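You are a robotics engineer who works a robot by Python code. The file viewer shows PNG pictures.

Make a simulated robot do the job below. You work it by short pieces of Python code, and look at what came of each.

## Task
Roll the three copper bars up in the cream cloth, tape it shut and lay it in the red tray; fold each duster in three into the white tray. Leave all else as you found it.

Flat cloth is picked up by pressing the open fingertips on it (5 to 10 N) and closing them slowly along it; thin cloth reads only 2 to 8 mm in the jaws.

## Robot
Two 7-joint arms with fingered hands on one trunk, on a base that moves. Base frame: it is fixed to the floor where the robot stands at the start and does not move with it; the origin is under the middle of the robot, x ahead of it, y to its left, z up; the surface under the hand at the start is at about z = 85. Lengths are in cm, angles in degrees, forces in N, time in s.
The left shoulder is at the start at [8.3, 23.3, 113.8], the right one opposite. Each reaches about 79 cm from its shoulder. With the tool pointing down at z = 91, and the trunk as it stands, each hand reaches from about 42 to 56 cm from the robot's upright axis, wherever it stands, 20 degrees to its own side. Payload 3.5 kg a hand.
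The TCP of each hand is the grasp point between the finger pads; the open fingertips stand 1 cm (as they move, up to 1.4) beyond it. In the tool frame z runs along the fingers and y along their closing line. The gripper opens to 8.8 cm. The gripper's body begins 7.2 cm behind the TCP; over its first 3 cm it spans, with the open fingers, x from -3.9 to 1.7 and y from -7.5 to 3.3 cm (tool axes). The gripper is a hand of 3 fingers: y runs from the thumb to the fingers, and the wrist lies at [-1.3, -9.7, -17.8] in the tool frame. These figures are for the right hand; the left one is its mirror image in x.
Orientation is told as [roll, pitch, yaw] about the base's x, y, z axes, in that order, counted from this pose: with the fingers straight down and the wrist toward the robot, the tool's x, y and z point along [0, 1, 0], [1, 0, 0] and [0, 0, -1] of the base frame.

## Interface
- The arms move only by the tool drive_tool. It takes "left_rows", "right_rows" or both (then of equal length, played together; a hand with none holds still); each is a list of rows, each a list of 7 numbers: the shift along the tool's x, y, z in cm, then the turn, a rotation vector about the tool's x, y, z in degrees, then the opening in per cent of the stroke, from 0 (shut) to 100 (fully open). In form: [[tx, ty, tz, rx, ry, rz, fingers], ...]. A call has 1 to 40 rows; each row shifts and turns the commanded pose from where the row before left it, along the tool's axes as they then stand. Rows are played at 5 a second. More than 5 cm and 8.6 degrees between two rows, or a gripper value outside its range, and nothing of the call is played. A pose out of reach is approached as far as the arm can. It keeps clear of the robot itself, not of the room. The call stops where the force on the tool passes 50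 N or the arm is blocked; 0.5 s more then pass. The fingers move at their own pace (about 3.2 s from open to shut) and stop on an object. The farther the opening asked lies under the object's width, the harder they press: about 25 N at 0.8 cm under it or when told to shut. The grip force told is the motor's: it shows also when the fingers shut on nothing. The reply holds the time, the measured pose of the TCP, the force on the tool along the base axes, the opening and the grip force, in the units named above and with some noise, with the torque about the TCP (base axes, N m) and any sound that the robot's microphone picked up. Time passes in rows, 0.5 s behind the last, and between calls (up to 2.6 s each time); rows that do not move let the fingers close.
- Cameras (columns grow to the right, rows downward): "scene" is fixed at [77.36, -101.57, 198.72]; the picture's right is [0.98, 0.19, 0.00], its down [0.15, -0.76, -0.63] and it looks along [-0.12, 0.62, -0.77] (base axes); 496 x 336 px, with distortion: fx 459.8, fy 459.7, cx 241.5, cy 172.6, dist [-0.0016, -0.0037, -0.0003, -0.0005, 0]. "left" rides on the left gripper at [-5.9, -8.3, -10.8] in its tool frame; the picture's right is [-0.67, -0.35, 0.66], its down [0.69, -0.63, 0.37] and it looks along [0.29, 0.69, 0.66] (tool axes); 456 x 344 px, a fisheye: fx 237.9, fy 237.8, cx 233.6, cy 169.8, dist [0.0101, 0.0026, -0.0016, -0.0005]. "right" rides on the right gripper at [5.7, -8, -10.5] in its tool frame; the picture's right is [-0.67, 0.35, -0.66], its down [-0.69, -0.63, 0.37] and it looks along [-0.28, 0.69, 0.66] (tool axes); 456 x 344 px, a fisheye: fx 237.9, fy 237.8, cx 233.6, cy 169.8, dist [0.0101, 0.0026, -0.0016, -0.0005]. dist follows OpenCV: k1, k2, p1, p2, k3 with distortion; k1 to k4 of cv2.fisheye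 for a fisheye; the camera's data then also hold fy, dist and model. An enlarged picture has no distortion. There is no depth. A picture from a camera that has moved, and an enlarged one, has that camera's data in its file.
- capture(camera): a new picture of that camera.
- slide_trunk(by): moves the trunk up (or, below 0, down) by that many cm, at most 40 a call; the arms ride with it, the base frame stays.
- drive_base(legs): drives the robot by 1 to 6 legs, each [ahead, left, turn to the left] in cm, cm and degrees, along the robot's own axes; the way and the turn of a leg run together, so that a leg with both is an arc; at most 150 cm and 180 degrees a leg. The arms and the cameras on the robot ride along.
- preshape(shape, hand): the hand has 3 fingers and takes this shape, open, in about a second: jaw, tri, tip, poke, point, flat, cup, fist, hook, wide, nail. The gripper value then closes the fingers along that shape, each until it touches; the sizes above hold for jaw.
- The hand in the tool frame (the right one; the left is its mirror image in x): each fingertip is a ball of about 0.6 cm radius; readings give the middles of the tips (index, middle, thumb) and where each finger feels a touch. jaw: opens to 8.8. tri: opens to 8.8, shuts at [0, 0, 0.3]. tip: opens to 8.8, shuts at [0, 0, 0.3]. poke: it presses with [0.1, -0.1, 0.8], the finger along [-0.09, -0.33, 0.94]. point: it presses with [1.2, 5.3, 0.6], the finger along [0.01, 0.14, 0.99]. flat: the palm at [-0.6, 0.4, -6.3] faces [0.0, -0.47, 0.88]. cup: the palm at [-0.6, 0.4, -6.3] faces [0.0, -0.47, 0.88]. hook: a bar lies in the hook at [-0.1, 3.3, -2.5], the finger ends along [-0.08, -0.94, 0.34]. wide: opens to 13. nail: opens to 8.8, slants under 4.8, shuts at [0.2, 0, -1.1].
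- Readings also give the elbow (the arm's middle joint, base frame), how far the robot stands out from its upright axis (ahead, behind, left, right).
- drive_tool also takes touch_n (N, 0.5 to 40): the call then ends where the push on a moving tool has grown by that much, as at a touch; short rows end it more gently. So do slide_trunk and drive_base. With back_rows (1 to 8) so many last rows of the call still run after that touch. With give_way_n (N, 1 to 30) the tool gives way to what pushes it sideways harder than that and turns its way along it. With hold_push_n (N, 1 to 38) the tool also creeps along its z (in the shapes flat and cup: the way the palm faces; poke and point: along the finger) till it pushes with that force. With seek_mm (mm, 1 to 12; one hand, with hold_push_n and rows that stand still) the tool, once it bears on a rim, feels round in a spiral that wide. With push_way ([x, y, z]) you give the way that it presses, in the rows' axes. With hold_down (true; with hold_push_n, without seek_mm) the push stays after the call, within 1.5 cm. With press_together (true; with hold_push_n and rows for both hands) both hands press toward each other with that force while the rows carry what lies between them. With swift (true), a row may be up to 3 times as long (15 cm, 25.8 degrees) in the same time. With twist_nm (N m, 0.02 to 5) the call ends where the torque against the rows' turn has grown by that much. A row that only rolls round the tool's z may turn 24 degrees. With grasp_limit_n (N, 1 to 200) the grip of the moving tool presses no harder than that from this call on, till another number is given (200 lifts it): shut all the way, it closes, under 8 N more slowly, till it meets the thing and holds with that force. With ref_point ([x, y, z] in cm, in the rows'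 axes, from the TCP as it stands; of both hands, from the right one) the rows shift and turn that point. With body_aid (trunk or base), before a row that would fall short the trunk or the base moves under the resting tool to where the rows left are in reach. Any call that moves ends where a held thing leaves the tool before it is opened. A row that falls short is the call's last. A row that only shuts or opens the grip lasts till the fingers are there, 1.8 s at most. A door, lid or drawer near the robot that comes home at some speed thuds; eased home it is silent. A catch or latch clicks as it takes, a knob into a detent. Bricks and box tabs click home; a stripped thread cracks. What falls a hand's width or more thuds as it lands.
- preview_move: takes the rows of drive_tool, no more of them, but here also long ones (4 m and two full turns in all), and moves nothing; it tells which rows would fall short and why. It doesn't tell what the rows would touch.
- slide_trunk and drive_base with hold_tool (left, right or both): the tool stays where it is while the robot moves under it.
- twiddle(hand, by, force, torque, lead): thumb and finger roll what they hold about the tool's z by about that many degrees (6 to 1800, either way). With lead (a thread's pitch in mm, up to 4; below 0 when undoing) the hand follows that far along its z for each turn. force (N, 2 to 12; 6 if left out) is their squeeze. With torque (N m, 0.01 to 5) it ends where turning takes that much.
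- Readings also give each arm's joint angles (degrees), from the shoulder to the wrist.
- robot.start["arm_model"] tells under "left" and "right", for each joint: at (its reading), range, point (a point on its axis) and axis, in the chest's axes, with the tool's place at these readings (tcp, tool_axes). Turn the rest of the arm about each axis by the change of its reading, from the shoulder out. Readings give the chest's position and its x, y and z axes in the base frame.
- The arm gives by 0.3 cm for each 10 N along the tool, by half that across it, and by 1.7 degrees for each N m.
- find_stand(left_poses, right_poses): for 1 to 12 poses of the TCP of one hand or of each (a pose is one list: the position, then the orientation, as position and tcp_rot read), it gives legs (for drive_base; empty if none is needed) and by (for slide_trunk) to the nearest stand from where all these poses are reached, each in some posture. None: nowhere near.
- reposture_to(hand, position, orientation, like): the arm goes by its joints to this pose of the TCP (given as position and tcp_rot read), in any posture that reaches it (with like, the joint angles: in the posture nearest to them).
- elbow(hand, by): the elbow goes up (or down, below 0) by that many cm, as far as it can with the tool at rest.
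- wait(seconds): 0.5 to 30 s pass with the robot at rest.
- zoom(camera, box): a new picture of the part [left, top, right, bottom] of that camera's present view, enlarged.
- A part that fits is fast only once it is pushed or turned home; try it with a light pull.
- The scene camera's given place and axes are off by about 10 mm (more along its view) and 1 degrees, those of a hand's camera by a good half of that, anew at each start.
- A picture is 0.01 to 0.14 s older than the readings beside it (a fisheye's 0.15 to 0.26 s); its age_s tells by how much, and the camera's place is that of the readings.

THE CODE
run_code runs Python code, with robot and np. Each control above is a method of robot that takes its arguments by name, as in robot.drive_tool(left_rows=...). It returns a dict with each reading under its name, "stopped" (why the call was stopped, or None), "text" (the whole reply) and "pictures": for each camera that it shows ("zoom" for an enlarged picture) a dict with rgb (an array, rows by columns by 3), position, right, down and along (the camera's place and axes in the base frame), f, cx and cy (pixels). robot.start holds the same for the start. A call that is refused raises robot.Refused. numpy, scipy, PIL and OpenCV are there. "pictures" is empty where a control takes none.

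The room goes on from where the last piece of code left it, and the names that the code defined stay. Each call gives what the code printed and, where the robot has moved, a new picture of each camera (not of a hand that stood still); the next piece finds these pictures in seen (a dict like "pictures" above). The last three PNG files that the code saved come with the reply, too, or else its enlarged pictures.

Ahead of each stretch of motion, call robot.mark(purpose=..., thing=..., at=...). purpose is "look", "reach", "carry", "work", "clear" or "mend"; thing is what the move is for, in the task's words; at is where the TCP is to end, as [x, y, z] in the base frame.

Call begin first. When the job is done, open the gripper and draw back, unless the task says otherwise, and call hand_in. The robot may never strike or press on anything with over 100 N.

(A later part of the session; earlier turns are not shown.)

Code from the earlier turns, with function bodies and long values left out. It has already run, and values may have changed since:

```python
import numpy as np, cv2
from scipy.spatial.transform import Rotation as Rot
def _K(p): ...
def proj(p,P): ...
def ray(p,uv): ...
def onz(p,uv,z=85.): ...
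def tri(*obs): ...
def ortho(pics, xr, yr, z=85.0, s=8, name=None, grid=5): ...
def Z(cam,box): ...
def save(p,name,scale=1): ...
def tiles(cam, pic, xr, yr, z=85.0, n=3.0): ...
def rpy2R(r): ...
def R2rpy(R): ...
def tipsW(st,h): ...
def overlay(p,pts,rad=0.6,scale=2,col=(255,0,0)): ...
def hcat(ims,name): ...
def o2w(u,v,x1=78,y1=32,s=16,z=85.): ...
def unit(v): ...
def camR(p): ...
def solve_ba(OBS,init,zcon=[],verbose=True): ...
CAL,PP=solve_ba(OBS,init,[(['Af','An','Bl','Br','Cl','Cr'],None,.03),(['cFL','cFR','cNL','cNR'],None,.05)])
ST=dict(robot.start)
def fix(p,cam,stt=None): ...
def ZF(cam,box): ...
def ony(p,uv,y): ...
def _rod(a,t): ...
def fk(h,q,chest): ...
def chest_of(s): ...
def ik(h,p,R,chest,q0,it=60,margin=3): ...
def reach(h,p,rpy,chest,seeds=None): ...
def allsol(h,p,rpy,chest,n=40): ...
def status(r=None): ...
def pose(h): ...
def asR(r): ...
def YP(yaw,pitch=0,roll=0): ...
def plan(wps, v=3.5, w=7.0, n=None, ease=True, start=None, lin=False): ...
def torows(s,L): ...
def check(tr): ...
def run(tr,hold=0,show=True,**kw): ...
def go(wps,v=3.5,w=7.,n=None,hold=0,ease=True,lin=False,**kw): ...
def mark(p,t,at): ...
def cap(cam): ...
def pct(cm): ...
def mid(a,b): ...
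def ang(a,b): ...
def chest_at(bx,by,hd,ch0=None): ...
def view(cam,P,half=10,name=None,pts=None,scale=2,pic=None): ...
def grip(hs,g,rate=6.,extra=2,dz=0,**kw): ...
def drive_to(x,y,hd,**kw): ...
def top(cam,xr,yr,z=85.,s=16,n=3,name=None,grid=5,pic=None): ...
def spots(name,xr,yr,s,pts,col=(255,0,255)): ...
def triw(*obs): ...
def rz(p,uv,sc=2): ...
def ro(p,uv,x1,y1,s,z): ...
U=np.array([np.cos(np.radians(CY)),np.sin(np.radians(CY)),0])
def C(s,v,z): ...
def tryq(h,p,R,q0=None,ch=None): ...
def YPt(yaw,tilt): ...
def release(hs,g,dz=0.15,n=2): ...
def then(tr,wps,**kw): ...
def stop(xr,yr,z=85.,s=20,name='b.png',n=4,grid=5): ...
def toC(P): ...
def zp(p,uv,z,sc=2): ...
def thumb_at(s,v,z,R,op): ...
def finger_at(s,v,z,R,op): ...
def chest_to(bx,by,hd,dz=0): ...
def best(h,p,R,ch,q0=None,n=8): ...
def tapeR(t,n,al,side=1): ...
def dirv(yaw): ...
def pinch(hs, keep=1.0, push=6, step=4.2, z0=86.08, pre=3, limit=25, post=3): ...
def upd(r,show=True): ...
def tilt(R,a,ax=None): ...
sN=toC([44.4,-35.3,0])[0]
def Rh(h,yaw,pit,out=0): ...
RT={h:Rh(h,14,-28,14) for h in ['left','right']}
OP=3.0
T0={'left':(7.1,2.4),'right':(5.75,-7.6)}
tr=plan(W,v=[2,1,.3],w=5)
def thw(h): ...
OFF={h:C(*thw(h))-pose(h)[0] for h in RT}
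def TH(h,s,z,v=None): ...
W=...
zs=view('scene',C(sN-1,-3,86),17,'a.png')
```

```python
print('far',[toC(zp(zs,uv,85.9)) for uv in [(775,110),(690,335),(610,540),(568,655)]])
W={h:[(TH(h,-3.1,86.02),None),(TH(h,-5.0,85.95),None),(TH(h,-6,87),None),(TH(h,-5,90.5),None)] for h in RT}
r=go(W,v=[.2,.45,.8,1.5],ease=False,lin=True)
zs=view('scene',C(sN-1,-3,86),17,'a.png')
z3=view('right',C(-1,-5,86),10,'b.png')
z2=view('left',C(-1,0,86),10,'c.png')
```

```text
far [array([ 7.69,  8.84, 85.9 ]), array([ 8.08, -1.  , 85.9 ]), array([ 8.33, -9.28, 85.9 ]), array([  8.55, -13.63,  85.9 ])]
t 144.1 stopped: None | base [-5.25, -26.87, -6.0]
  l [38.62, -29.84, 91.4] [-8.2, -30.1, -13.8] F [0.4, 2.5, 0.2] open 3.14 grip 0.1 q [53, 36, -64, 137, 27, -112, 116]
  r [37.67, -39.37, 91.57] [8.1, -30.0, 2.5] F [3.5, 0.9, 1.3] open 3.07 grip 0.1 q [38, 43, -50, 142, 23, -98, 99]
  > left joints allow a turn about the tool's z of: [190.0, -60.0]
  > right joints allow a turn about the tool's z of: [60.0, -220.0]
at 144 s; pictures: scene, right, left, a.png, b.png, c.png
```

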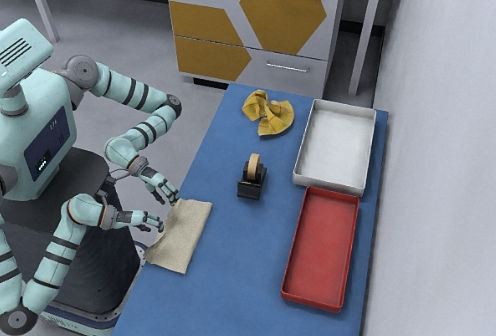

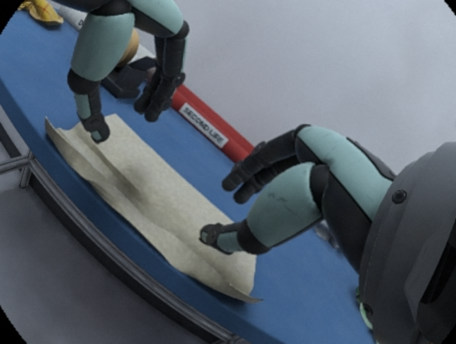

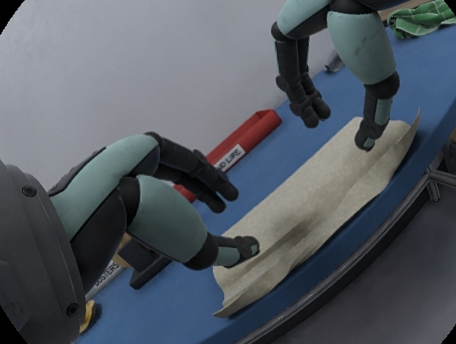

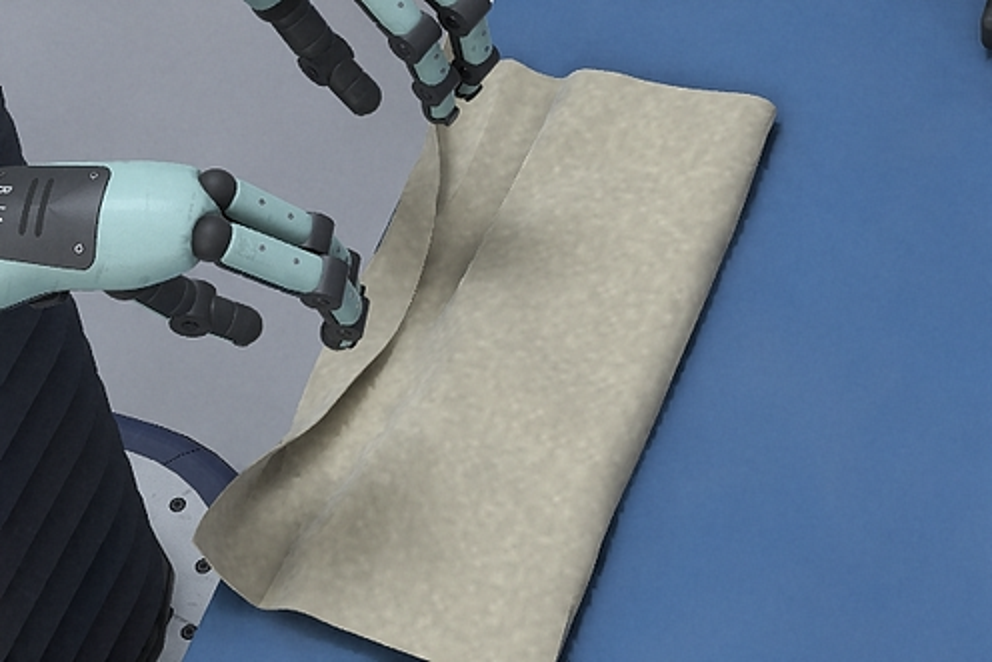

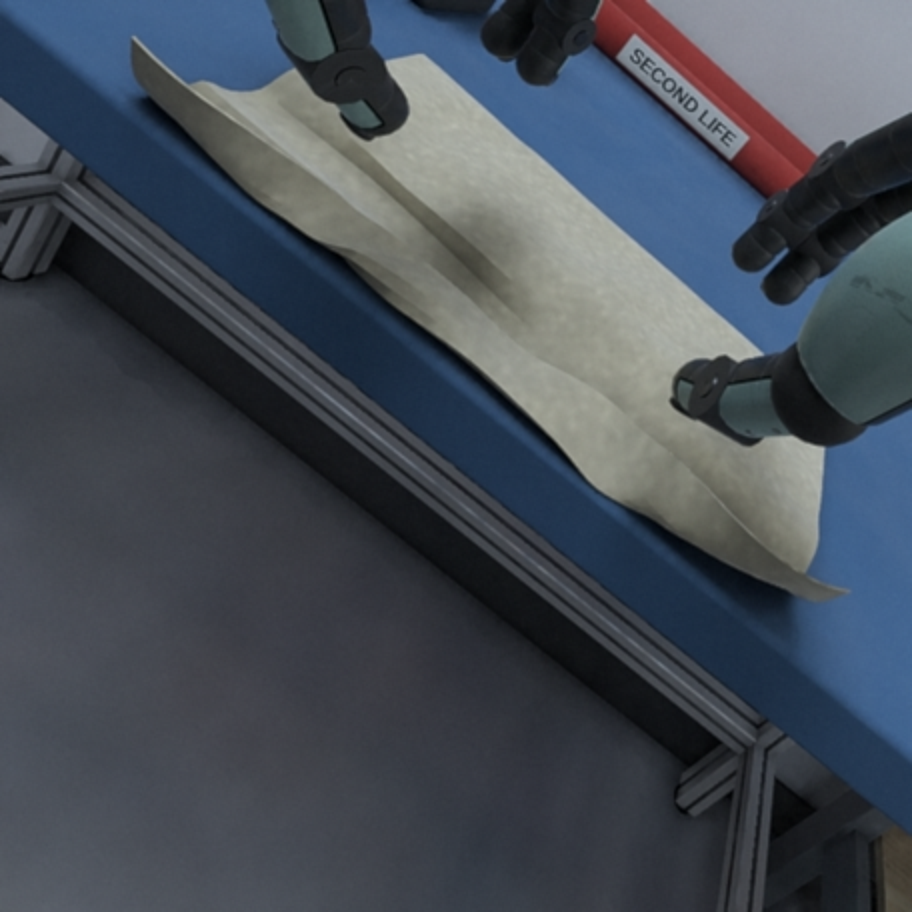

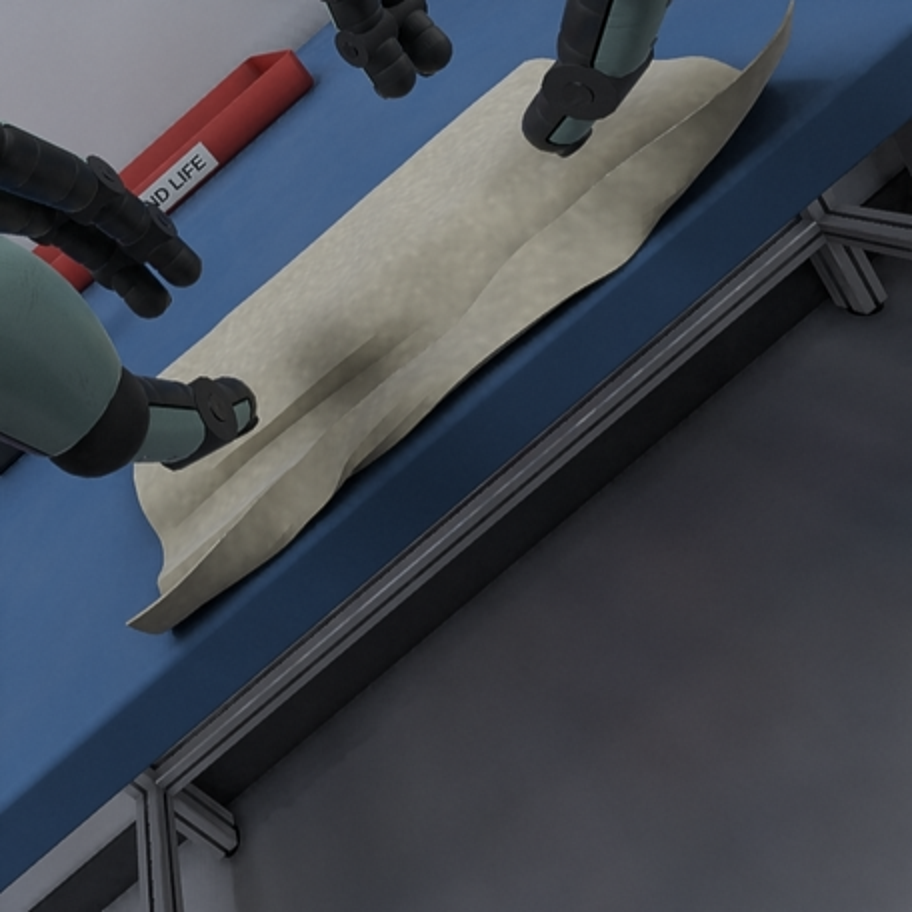

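```python
def curve3(pa,A,pb,B,sc=2):
    # for each point of A in picture pa, the 3D point whose picture in pb lies on polyline B
    B=np.array(B,float); Bd=np.concatenate([np.linspace(B[i],B[i+1],60) for i in range(len(B)-1)])
    out=[]
    for uv in A:
        pos,w=rz(pa,uv,sc); zz=np.linspace(84.5,90,111); X=pos+((zz-pos[2])/w[2])[:,None]*w
        q=(proj(pb,X)+.5)*sc; d=np.linalg.norm(q[:,None]-Bd[None],axis=2).min(1); i=d.argmin(); out.append((X[i],d[i]))
    return out
for X,d in curve3(zs,[(438,135),(438,190),(420,290),(390,345),(330,410),(280,445),(225,490),(193,540)],z2,[(130,623),(190,580),(260,495),(330,425),(440,340),(520,250),(610,175),(700,110),(760,60),(790,5)]): print(toC(X),round(d,1))
print('near side',[toC(zp(zs,uv,86.2)) for uv in [(568,80),(510,190),(455,295),(380,420),(300,545),(262,605)]])
print('table edge',[toC(np.array([40.3+.075*y,y,85]))[:2] for y in (-25,-35,-45)], toC(zp(zs,(200,632),85)), toC(zp(zs,(488,10),85)))
```

```text
[-3.29  3.84 86.55] 0.2
[-2.52  1.88 86.15] 0.3
[-1.75 -1.8  85.45] 1.1
[-1.77 -4.33 85.7 ] 0.8
[-2.39 -7.74 86.5 ] 0.6
[-3.24 -9.76 87.05] 0.9
[ -4.1  -12.09  87.5 ] 0.2
[ -4.09 -14.37  88.05] 7.3
near side [array([ 0.14,  7.69, 86.2 ]), array([-0.05,  2.6 , 86.2 ]), array([-0.22, -2.05, 86.2 ]), array([-0.72, -7.45, 86.2 ]), array([ -1.36, -12.64,  86.2 ]), array([ -1.64, -15.05,  86.2 ])]
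table edge [array([-4.03,  6.93]), array([-3.79, -3.09]), array([ -3.54, -13.12])] [ -3.64 -16.03  85.  ] [-4.32 10.58 85.  ]
at 144 s; pictures: none, as the robot has not moved
```

```python
OP=4.2
def FG(h,s,v,z): return finger_at(s,v,z,RT[h],OP)
vv={'left':1.7,'right':-6.9}
W={h:[(FG(h,-.8,vv[h],88.5),RT[h],pct(OP)),(FG(h,-.9,vv[h],86.5),None),(FG(h,-1.6,vv[h],86.0),None),(FG(h,-3.8,vv[h],85.95),None),(FG(h,-4.7,vv[h],85.5),None),(FG(h,-5.3,vv[h],84.9),None),(FG(h,-6.3,vv[h],85.5),None),(FG(h,-5,vv[h],91),None)] for h in RT}
tr=plan(W,v=[1.5,.9,.5,.5,.45,.5,.8,1.8],ease=False); check(tr)
mark('work','cream cloth',W['left'][5][0])
```

```text
preview(20 rows): right hand would fall short: row 20 (row 20: the arm would meet the robot's body; short by 1.6 cm and 0.0 degrees; the last pose is in reach with the trunk moved by 5.0 cm; with body_aid the robot looks for a place from which the rows are in reach)
left fingertips at the last pose, as now bent (base frame): [[36.3, -30.5, 90.7], [36.7, -29.2, 90.5], [32.8, -29.1, 88.5]]
right fingertips at the last pose, as now bent (base frame): [[35.5, -38.2, 90.7], [35.7, -39.5, 90.5], [31.9, -38.8, 88.5]]
at 144 s; pictures: scene
```

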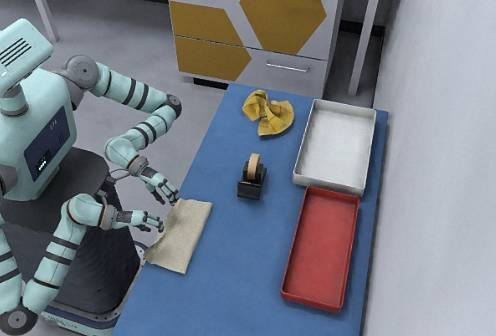

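```python
W={h:[(FG(h,-.8,vv[h],88.5),RT[h],pct(OP)),(FG(h,-.9,vv[h],86.5),None),(FG(h,-1.6,vv[h],86.0),None),(FG(h,-3.8,vv[h],85.95),None),(FG(h,-4.7,vv[h],85.5),None),(FG(h,-5.2,vv[h],84.9),None),(FG(h,-6.2,vv[h],85.3),None),(FG(h,-5.8,vv[h],87.3),None),(FG(h,-2.5,vv[h],91),None)] for h in RT}
tr=plan(W,v=[1.5,.9,.5,.5,.45,.5,.8,1.2,1.8],ease=False); t=check(tr)
if 'every row' in t:
    r=run(tr)
    zs=view('scene',C(sN-2,-3,86),17,'a.png')
    z3=view('right',C(-2,-5,86),10,'b.png')
    z2=view('left',C(-2,0,86),10,'c.png')
```

```text
preview(21 rows): every row is in reach
left fingertips at the last pose, as now bent (base frame): [[38.8, -30.8, 90.7], [39.2, -29.4, 90.5], [35.3, -29.3, 88.6]]
right fingertips at the last pose, as now bent (base frame): [[38.0, -38.4, 90.7], [38.2, -39.8, 90.5], [34.3, -39.1, 88.5]]
t 149.4 stopped: None | base [-5.25, -26.88, -6.0]
  l [37.04, -29.76, 89.82] [-8.2, -30.1, -14.3] F [1.9, 2.4, -0.7] open 4.14 grip 0.0 q [49, 35, -66, 137, 22, -112, 115]
  r [36.11, -39.03, 89.88] [8.7, -30.1, 2.3] F [2.7, -0.8, 1.3] open 4.13 grip 0.0 q [32, 41, -50, 143, 17, -96, 96]
  > left joints allow a turn about the tool's z of: [190.0, -60.0]
  > right joints allow a turn about the tool's z of: [60.0, -210.0]
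at 149 s; pictures: scene, right, left, a.png, b.png, c.png
```

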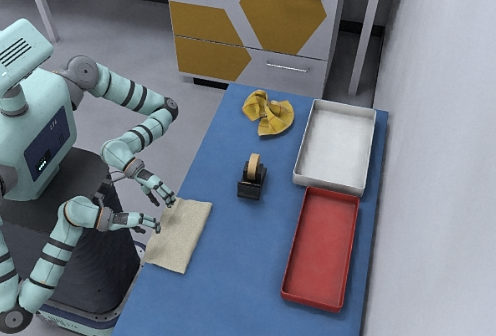

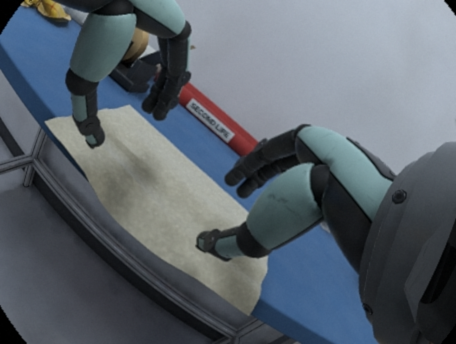

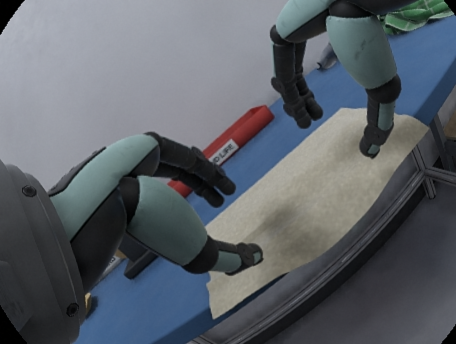

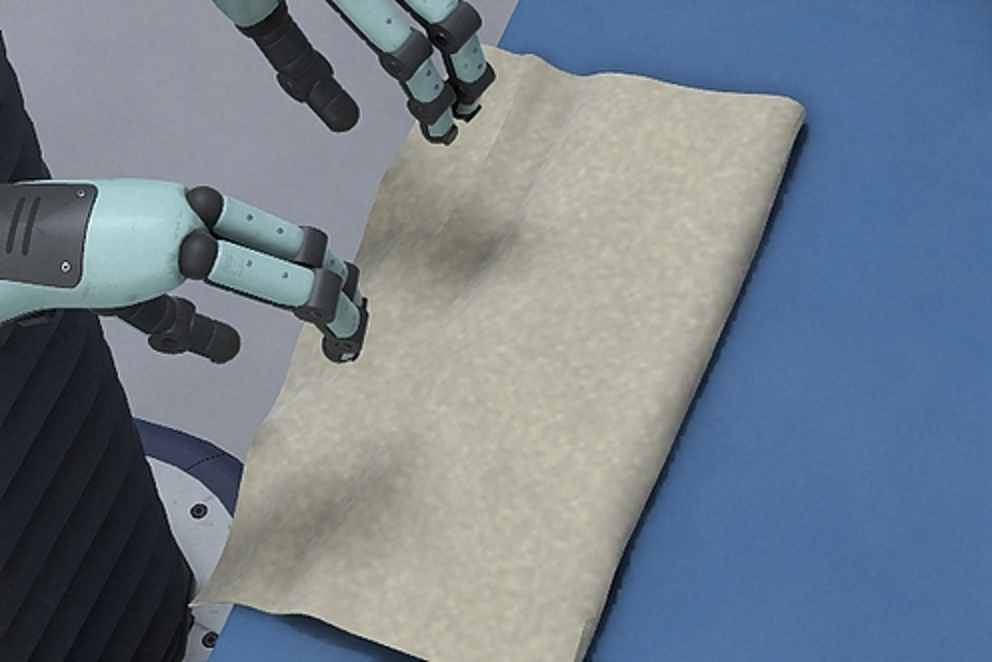

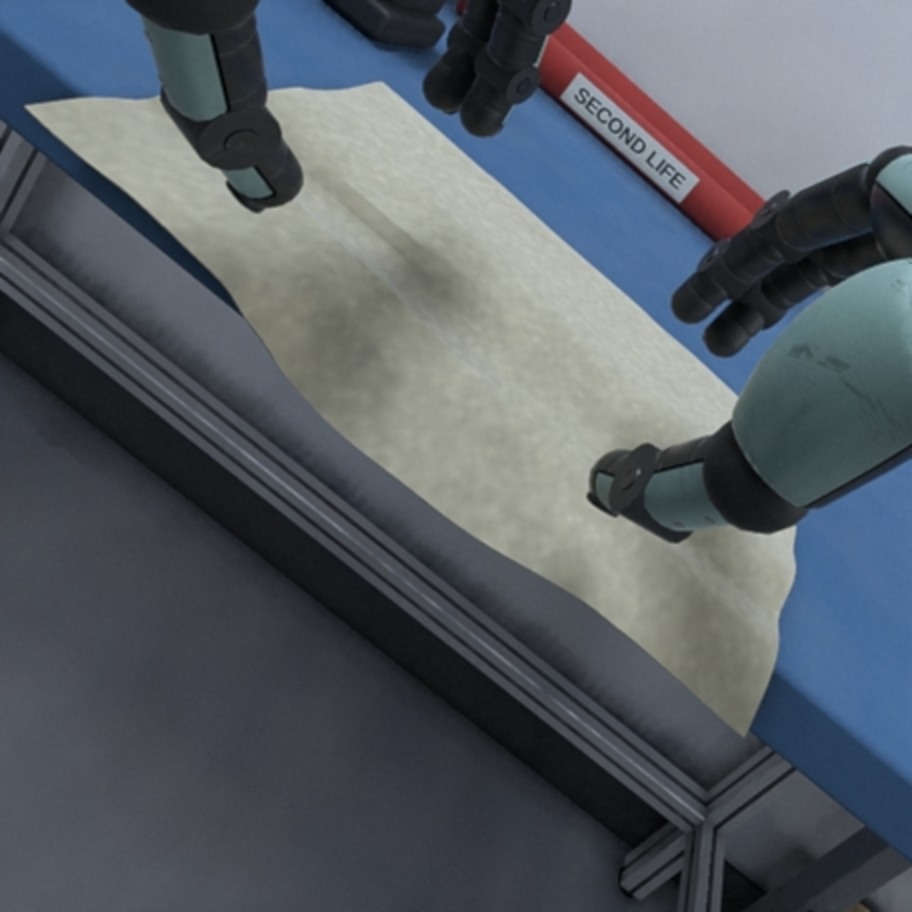

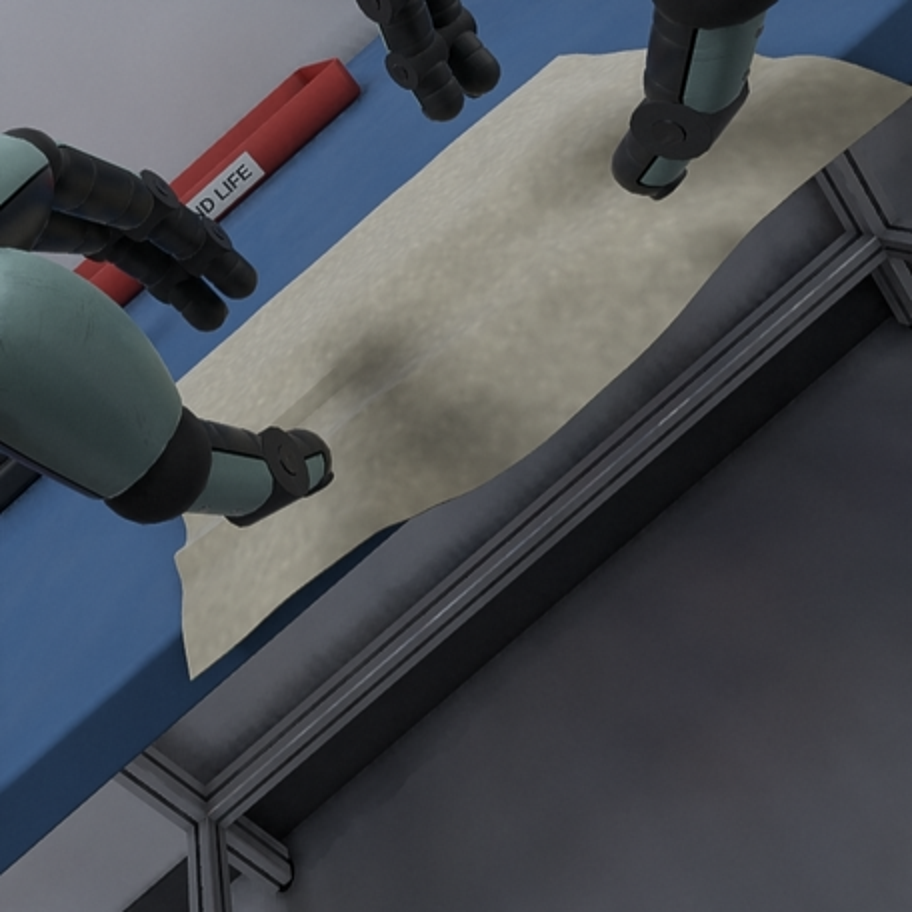

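```python
for X,d in curve3(zs,[(415,125),(380,180),(350,265),(300,335),(270,415),(245,470),(225,545),(192,604)],z2,[(190,680),(290,585),(400,523),(470,490),(560,425),(660,335),(740,235),(820,170),(911,95)]): print(toC(X),round(d,1))
t0=unit([0,.66,-.75]); n0=unit([0,.75,.66])
Rg=tapeR(t0,n0,20); print(R2rpy(Rg))
Ptape=np.array([60.42,-23.14,97.28])+t0*1.25
pg=Ptape-Rg@np.array([-.1,0,0.2])
pre=pg-Rg[:,2]*3.5
RL=YP(-35,-8)
tr=plan({'right':[([42,-41,96],YP(25,-25),40),([52,-33,101],None if 0 else Rg,36),(pre,Rg,36)],
         'left':[([40,-25,93],YP(-25,-18),25),([42,-21,94],RL,12),([42.3,-20.5,94],RL,12)]},v=[3,3,2])
check(tr)
ch=chest_of(ST)
for P,R in [(pg,Rg),([60,-19.9,97.2],tapeR(unit([0,.3,-1]),n0,20)),([60,-17,98.5],tapeR(unit([0,.1,-1]),n0,20))]: print(best('right',P,R,ch,q0=[79,9,-24,35,126,-70,-68]))
```

```text
[-5.73  4.75 85.  ] 0.4
[-6.08  2.32 84.75] 0.9
[-5.74 -1.16 84.5 ] 28.1
[-6.22 -4.32 84.5 ] 16.0
[-5.88 -7.56 84.5 ] 11.7
[-5.79 -9.77 84.5 ] 3.9
[ -5.22 -12.58  84.5 ] 22.7
[ -5.32 -14.91  84.5 ] 23.4
[-20.   -41.35  90.  ]
preview(19 rows): every row is in reach
left fingertips at the last pose, as now bent (base frame): [[44.2, -22.5, 94.1], [45.0, -21.3, 94.0], [40.0, -18.9, 93.4]]
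right fingertips at the last pose, as now bent (base frame): [[58.7, -22.2, 100.3], [60.0, -22.5, 100.7], [59.1, -26.4, 96.9]]
(array([ 74.,   9., -24.,  43., 123., -63., -71.]), np.float64(0.01), array([ 28., -51., 101.]))
(array([ 88.,   9., -40.,  40., 110., -65., -52.]), np.float64(0.01), array([ 30., -48., 108.]))
(array([103.,  -3., -42.,  15., 110., -70., -55.]), np.float64(0.02), array([ 29., -40., 114.]))
at 149 s; pictures: scene
```

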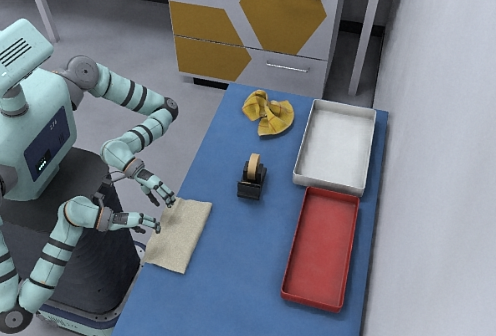

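```python
mark('reach','tape',pg)
r=run(tr)
z3=view('right',Ptape,6,'b.png',tipsW(ST,'right'))
z2=view('left',Ptape,6,'c.png',tipsW(ST,'right'))
zs=view('scene',Ptape,9,'a.png',tipsW(ST,'right'))
```

```text
t 154.4 stopped: None | base [-5.25, -26.87, -6.0]
  l [42.39, -20.37, 93.92] [0.2, -8.0, -35.0] F [2.1, 2.3, 0.9] open 1.11 grip 0.1 q [61, 63, -48, 133, 71, -84, 78]
  r [59.05, -24.54, 98.88] [-19.7, -41.3, 89.6] F [6.4, -0.5, 2.4] open 3.3 grip 0.0 q [75, 22, -42, 57, 136, -52, -68]
  > left joints allow a turn about the tool's z of: [290.0, -50.0]
  > right joints allow a turn about the tool's z of: [30.0, -30.0]
at 154 s; pictures: scene, right, left, b.png, c.png, a.png
```

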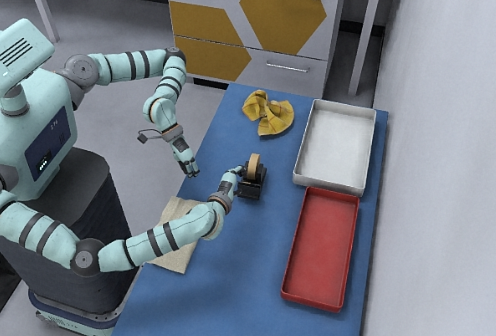

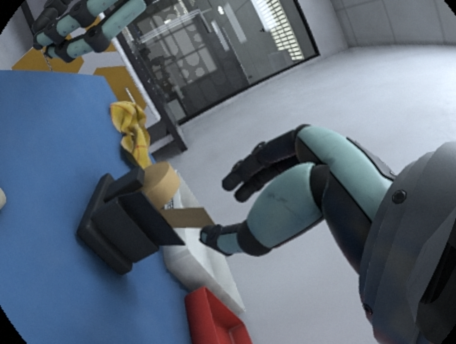

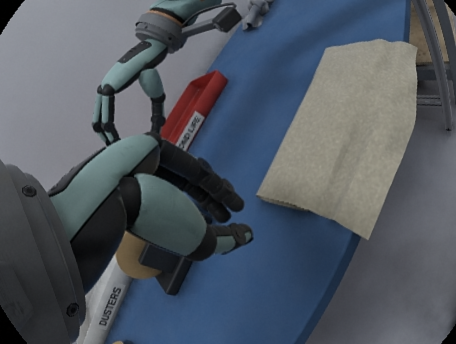

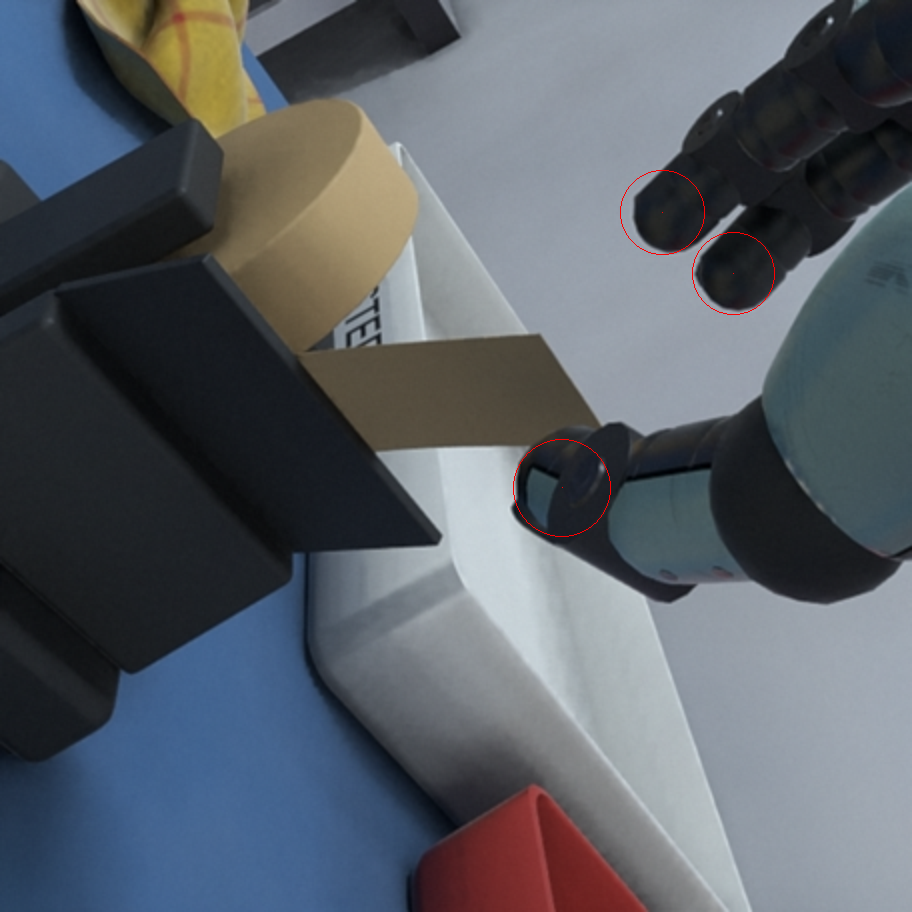

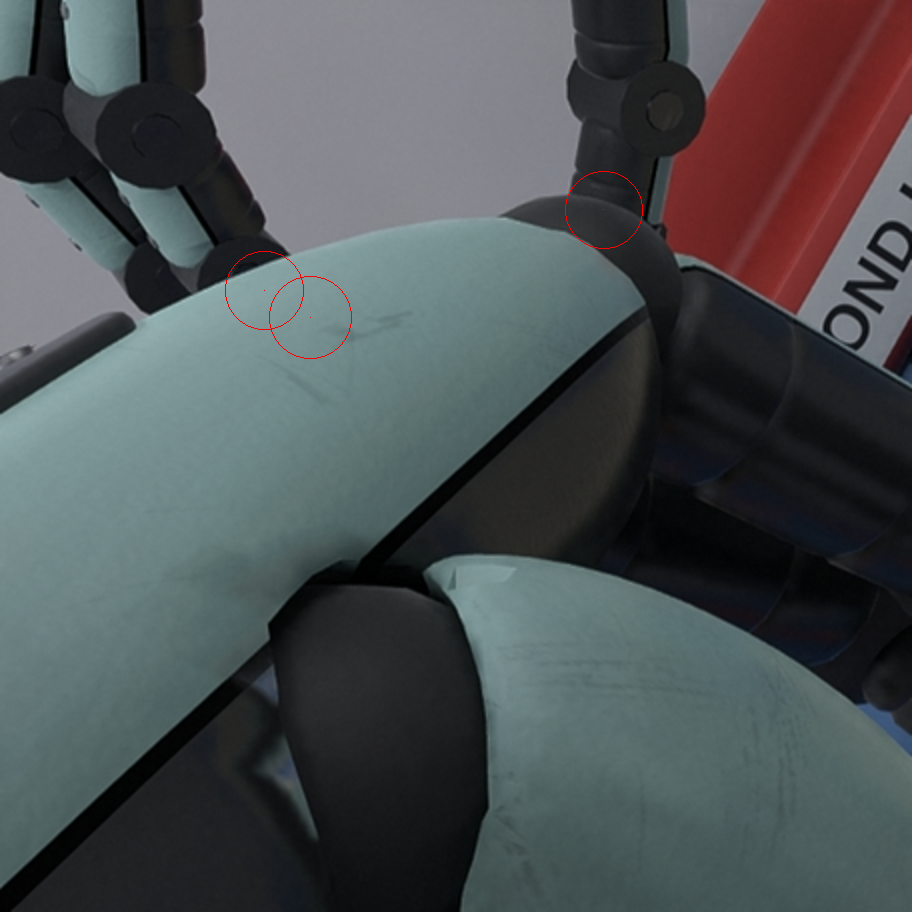

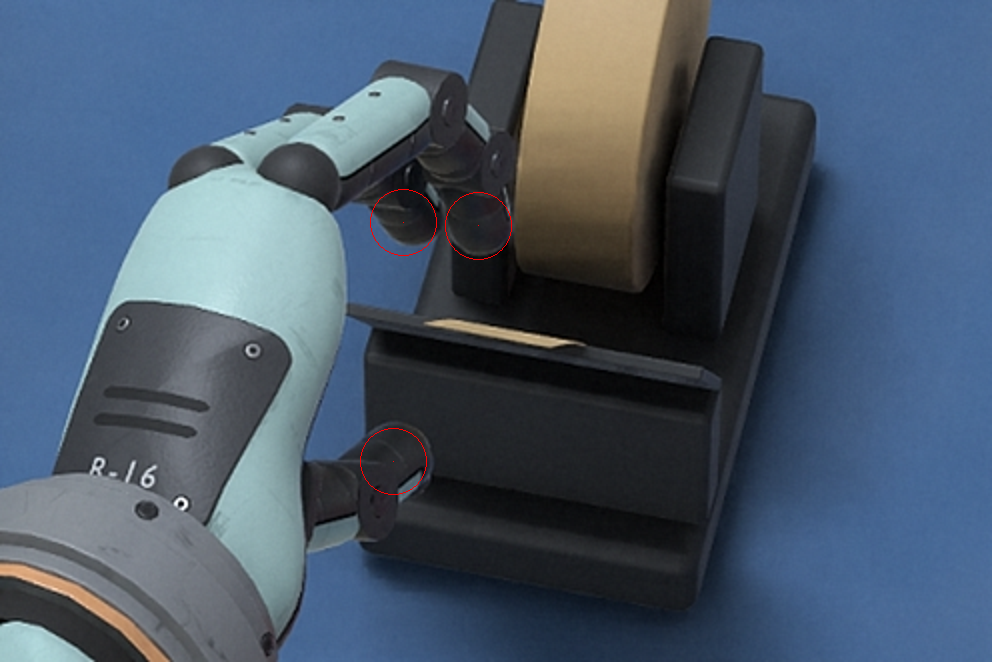

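```python
print(triw(rz(z3,(541,335)),rz(zs,(425,323))), (proj(z3,PP['tTN'])+.5)*2, (proj(zs,[PP['tTN'],PP['tTF']])+.5)*2)
print('plate edge',triw(rz(z3,(208,257)),rz(zs,(347,308))), triw(rz(z3,(439,540)),rz(zs,(703,373))))
r=go({'right':[(pg,Rg,28)]},v=.9)
z3=view('right',Ptape,6,'b.png',tipsW(ST,'right'))
zs=view('scene',Ptape,9,'a.png',tipsW(ST,'right'))
```

```text
(array([ 59.09, -23.15,  97.58]), array([0., 0.])) [527.83 350.48] [[432.59 333.33]
 [560.65 356.47]]
plate edge (array([ 56.91, -20.07,  93.64]), array([0., 0.])) (array([ 63.83, -20.19,  93.55]), array([0.01, 0.01]))
t 156.0 stopped: None | base [-5.25, -26.88, -6.0]
  l [42.35, -20.4, 93.95] [0.2, -8.0, -35.0] F [2.2, 2.4, 0.5] open 1.11 grip 0.1 q [61, 63, -48, 133, 71, -84, 78]
  r [60.28, -22.39, 96.48] [-20.2, -41.4, 90.1] F [6.1, 0.5, 3.0] open 2.35 grip 0.1 q [76, 15, -40, 46, 137, -55, -75]
  > right joints allow a turn about the tool's z of: [70.0, -10.0]
at 156 s; pictures: scene, right, b.png, a.png
```

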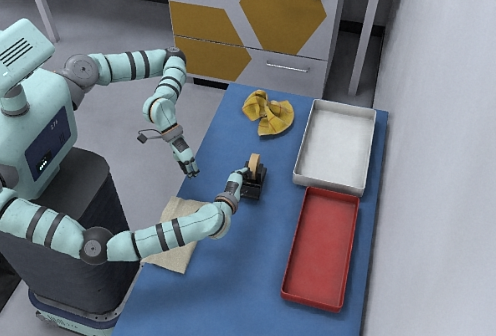

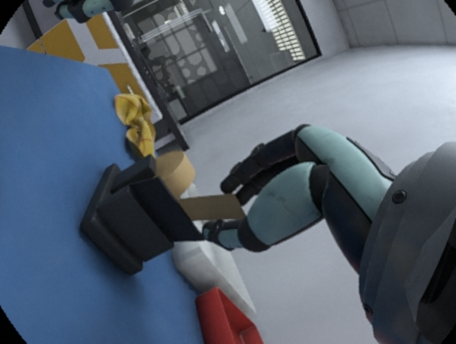

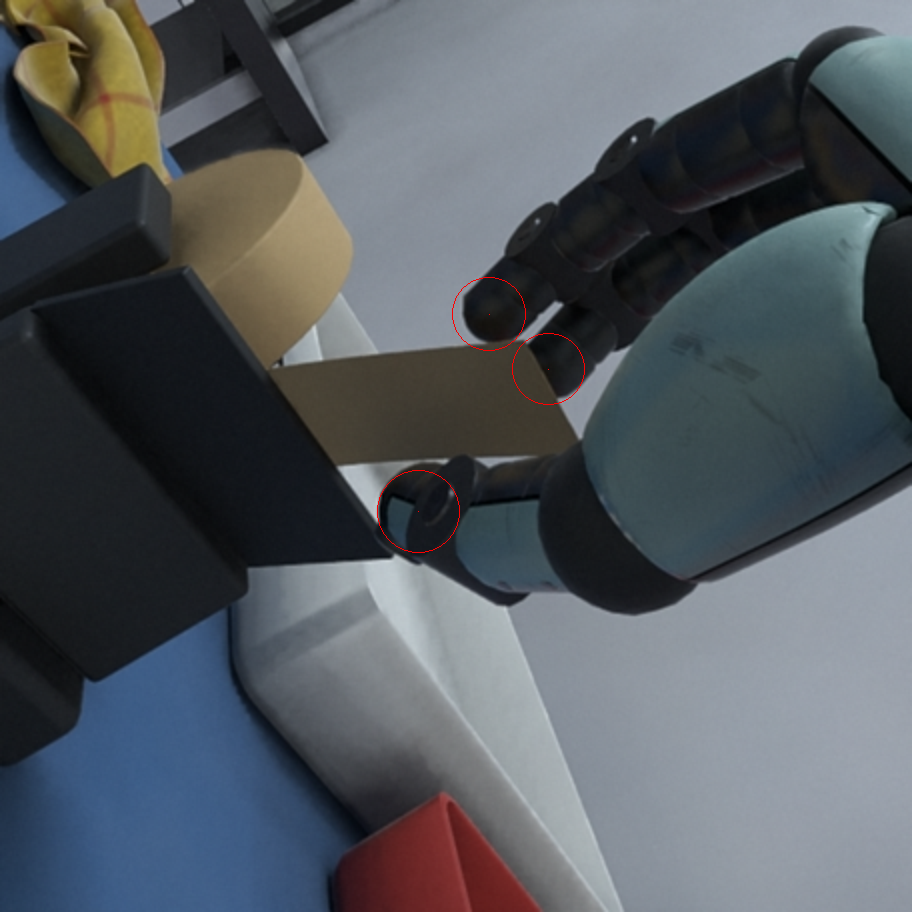

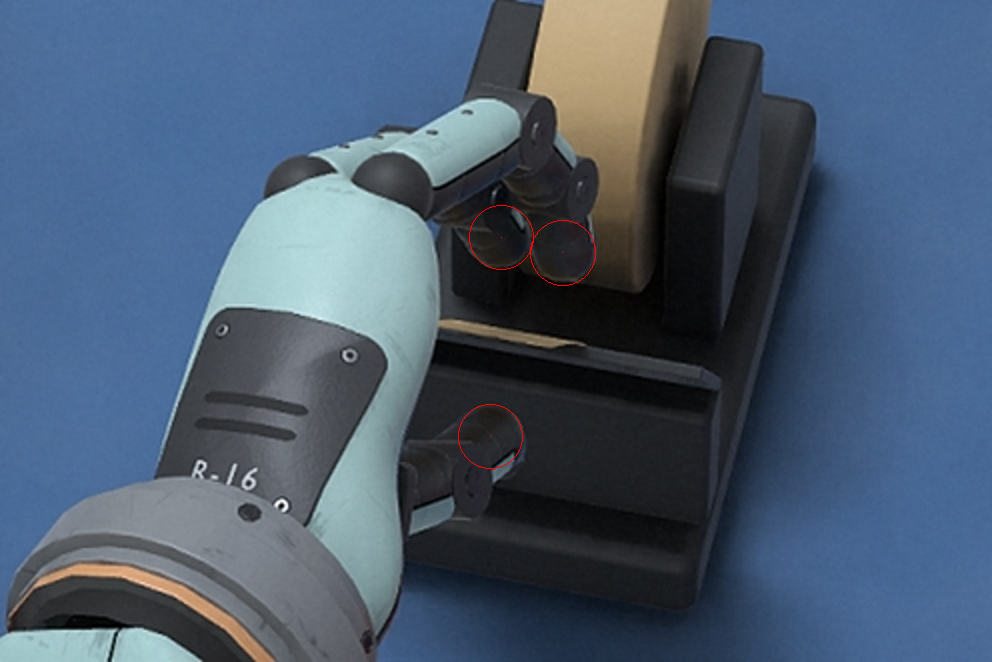

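```python
mark('work','tape',[60,-18,99])
r=grip('right',0,rate=5,extra=3,grasp_limit_n=12)
print(ST['right_fingertips'])
z3=view('right',Ptape,6,'b.png')
zs=view('scene',Ptape,9,'a.png')
```

```text
t 159.7 stopped: None | base [-5.25, -26.88, -6.0]
  l [42.35, -20.42, 93.95] [0.1, -8.0, -35.0] F [3.2, 3.8, 0.2] open 1.11 grip 0.1 q [61, 63, -48, 133, 71, -84, 78]
  r [60.28, -22.43, 96.48] [-20.2, -41.4, 90.1] F [5.6, 0.8, 2.4] open 0.0 grip 11.7 q [76, 15, -40, 47, 137, -54, -75]
  > right joints allow a turn about the tool's z of: [70.0, -10.0]
[[0.23, 0.52, 0.32], [-0.83, 0.12, 0.3], [-0.03, -0.41, 0.26]]
at 160 s; pictures: scene, right, b.png, a.png
```

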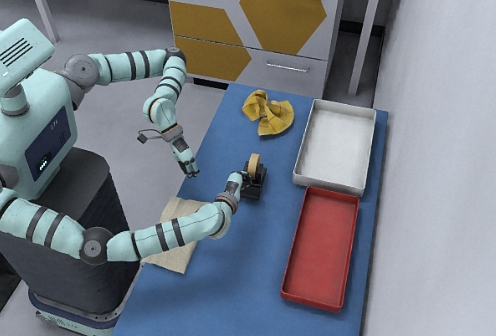

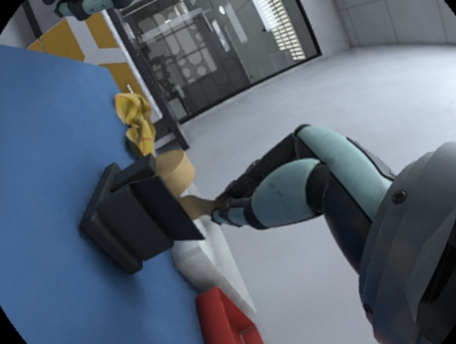

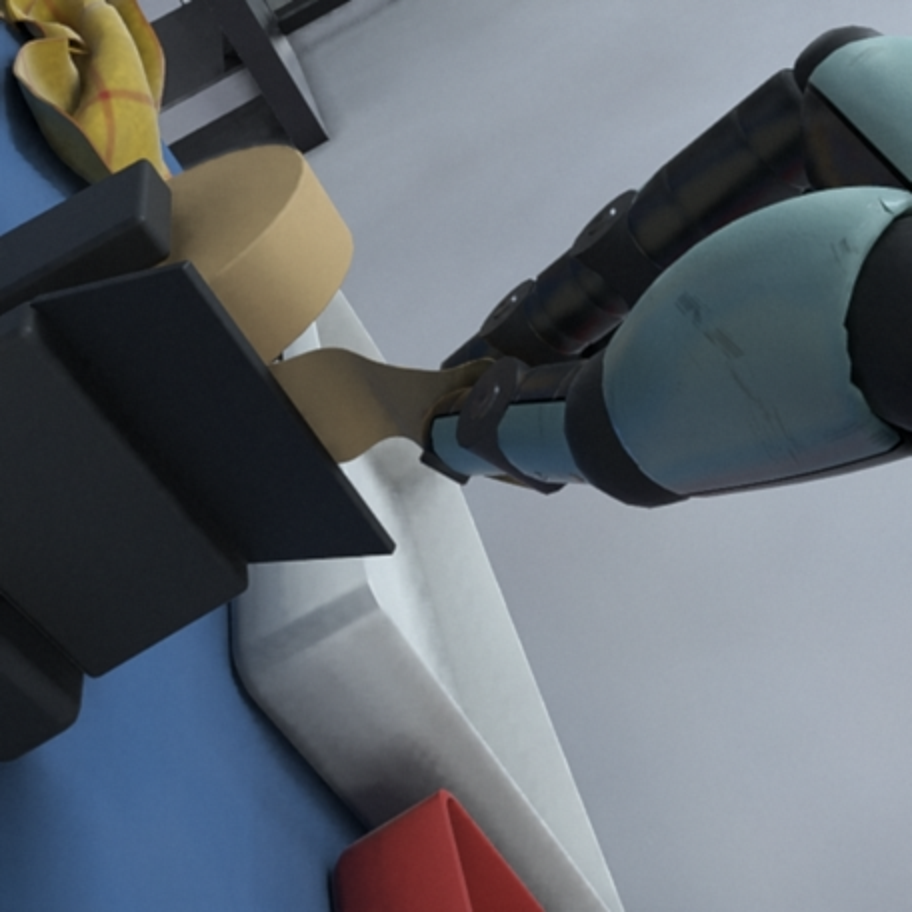

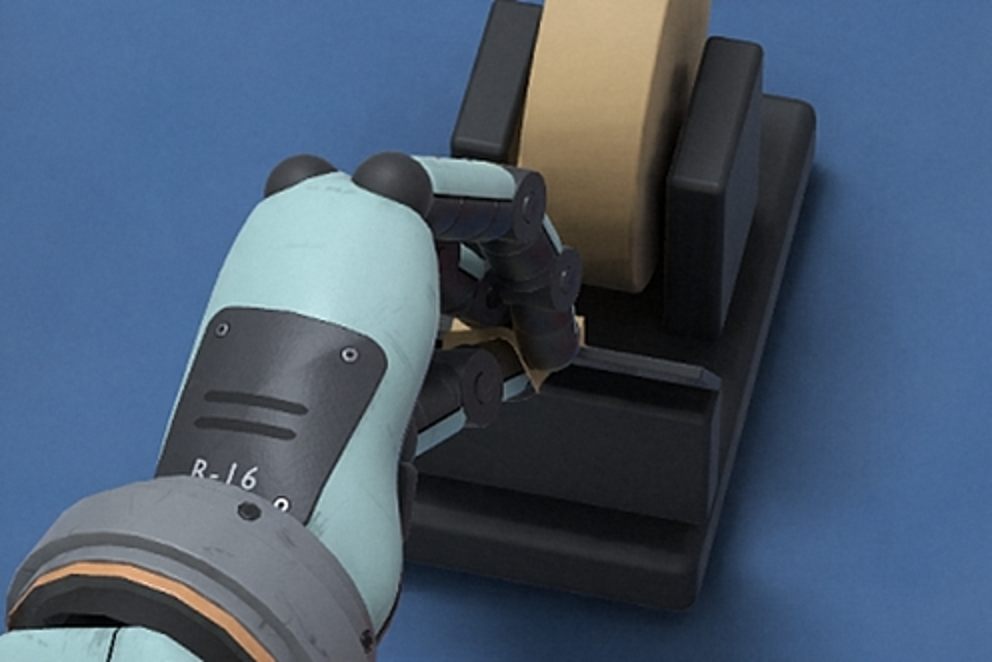

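```python
p,R=pose('right'); XA=np.array([1.,0,0])
tr=plan({'right':[([60.3,-20.6,97.3],tilt(R,-10,XA)),([60.3,-18.6,97.8],tilt(R,-18,XA)),([60.2,-18.0,99.3],tilt(R,-20,XA)),([59.5,-19,101.5],tilt(R,-20,XA))]},v=[.6,.45,.5,.9],w=3,ease=False)
print(tilt(R,-20,XA)[:,2]); t=check(tr)
if 'every row' in t:
    r=run(tr)
    z3=view('right',pose('right')[0]+pose('right')[1][:,2]*2.5,7,'b.png')
    zs=view('scene',[60,-19,97],10,'a.png')
```

```text
[ 0.34  0.34 -0.87]
preview(14 rows): every row is in reach
right fingertips at the last pose, as now bent (base frame): [[59.4, -18.4, 101.3], [60.3, -18.9, 101.5], [59.5, -19.3, 101.1]]
t 163.0 stopped: None | base [-5.25, -26.87, -6.0]
  l [42.35, -20.41, 93.94] [0.1, -8.0, -35.0] F [1.7, 1.8, -0.8] open 1.11 grip 0.0 q [61, 63, -48, 133, 71, -84, 78]
  r [59.46, -18.98, 101.47] [-20.2, -21.3, 90.4] F [6.6, -0.6, 2.7] open 0.0 grip 11.8 q [94, 17, -57, 48, 128, -55, -52]
  > right joints allow a turn about the tool's z of: [20.0, -10.0]
at 164 s; pictures: scene, right, b.png, a.png
```

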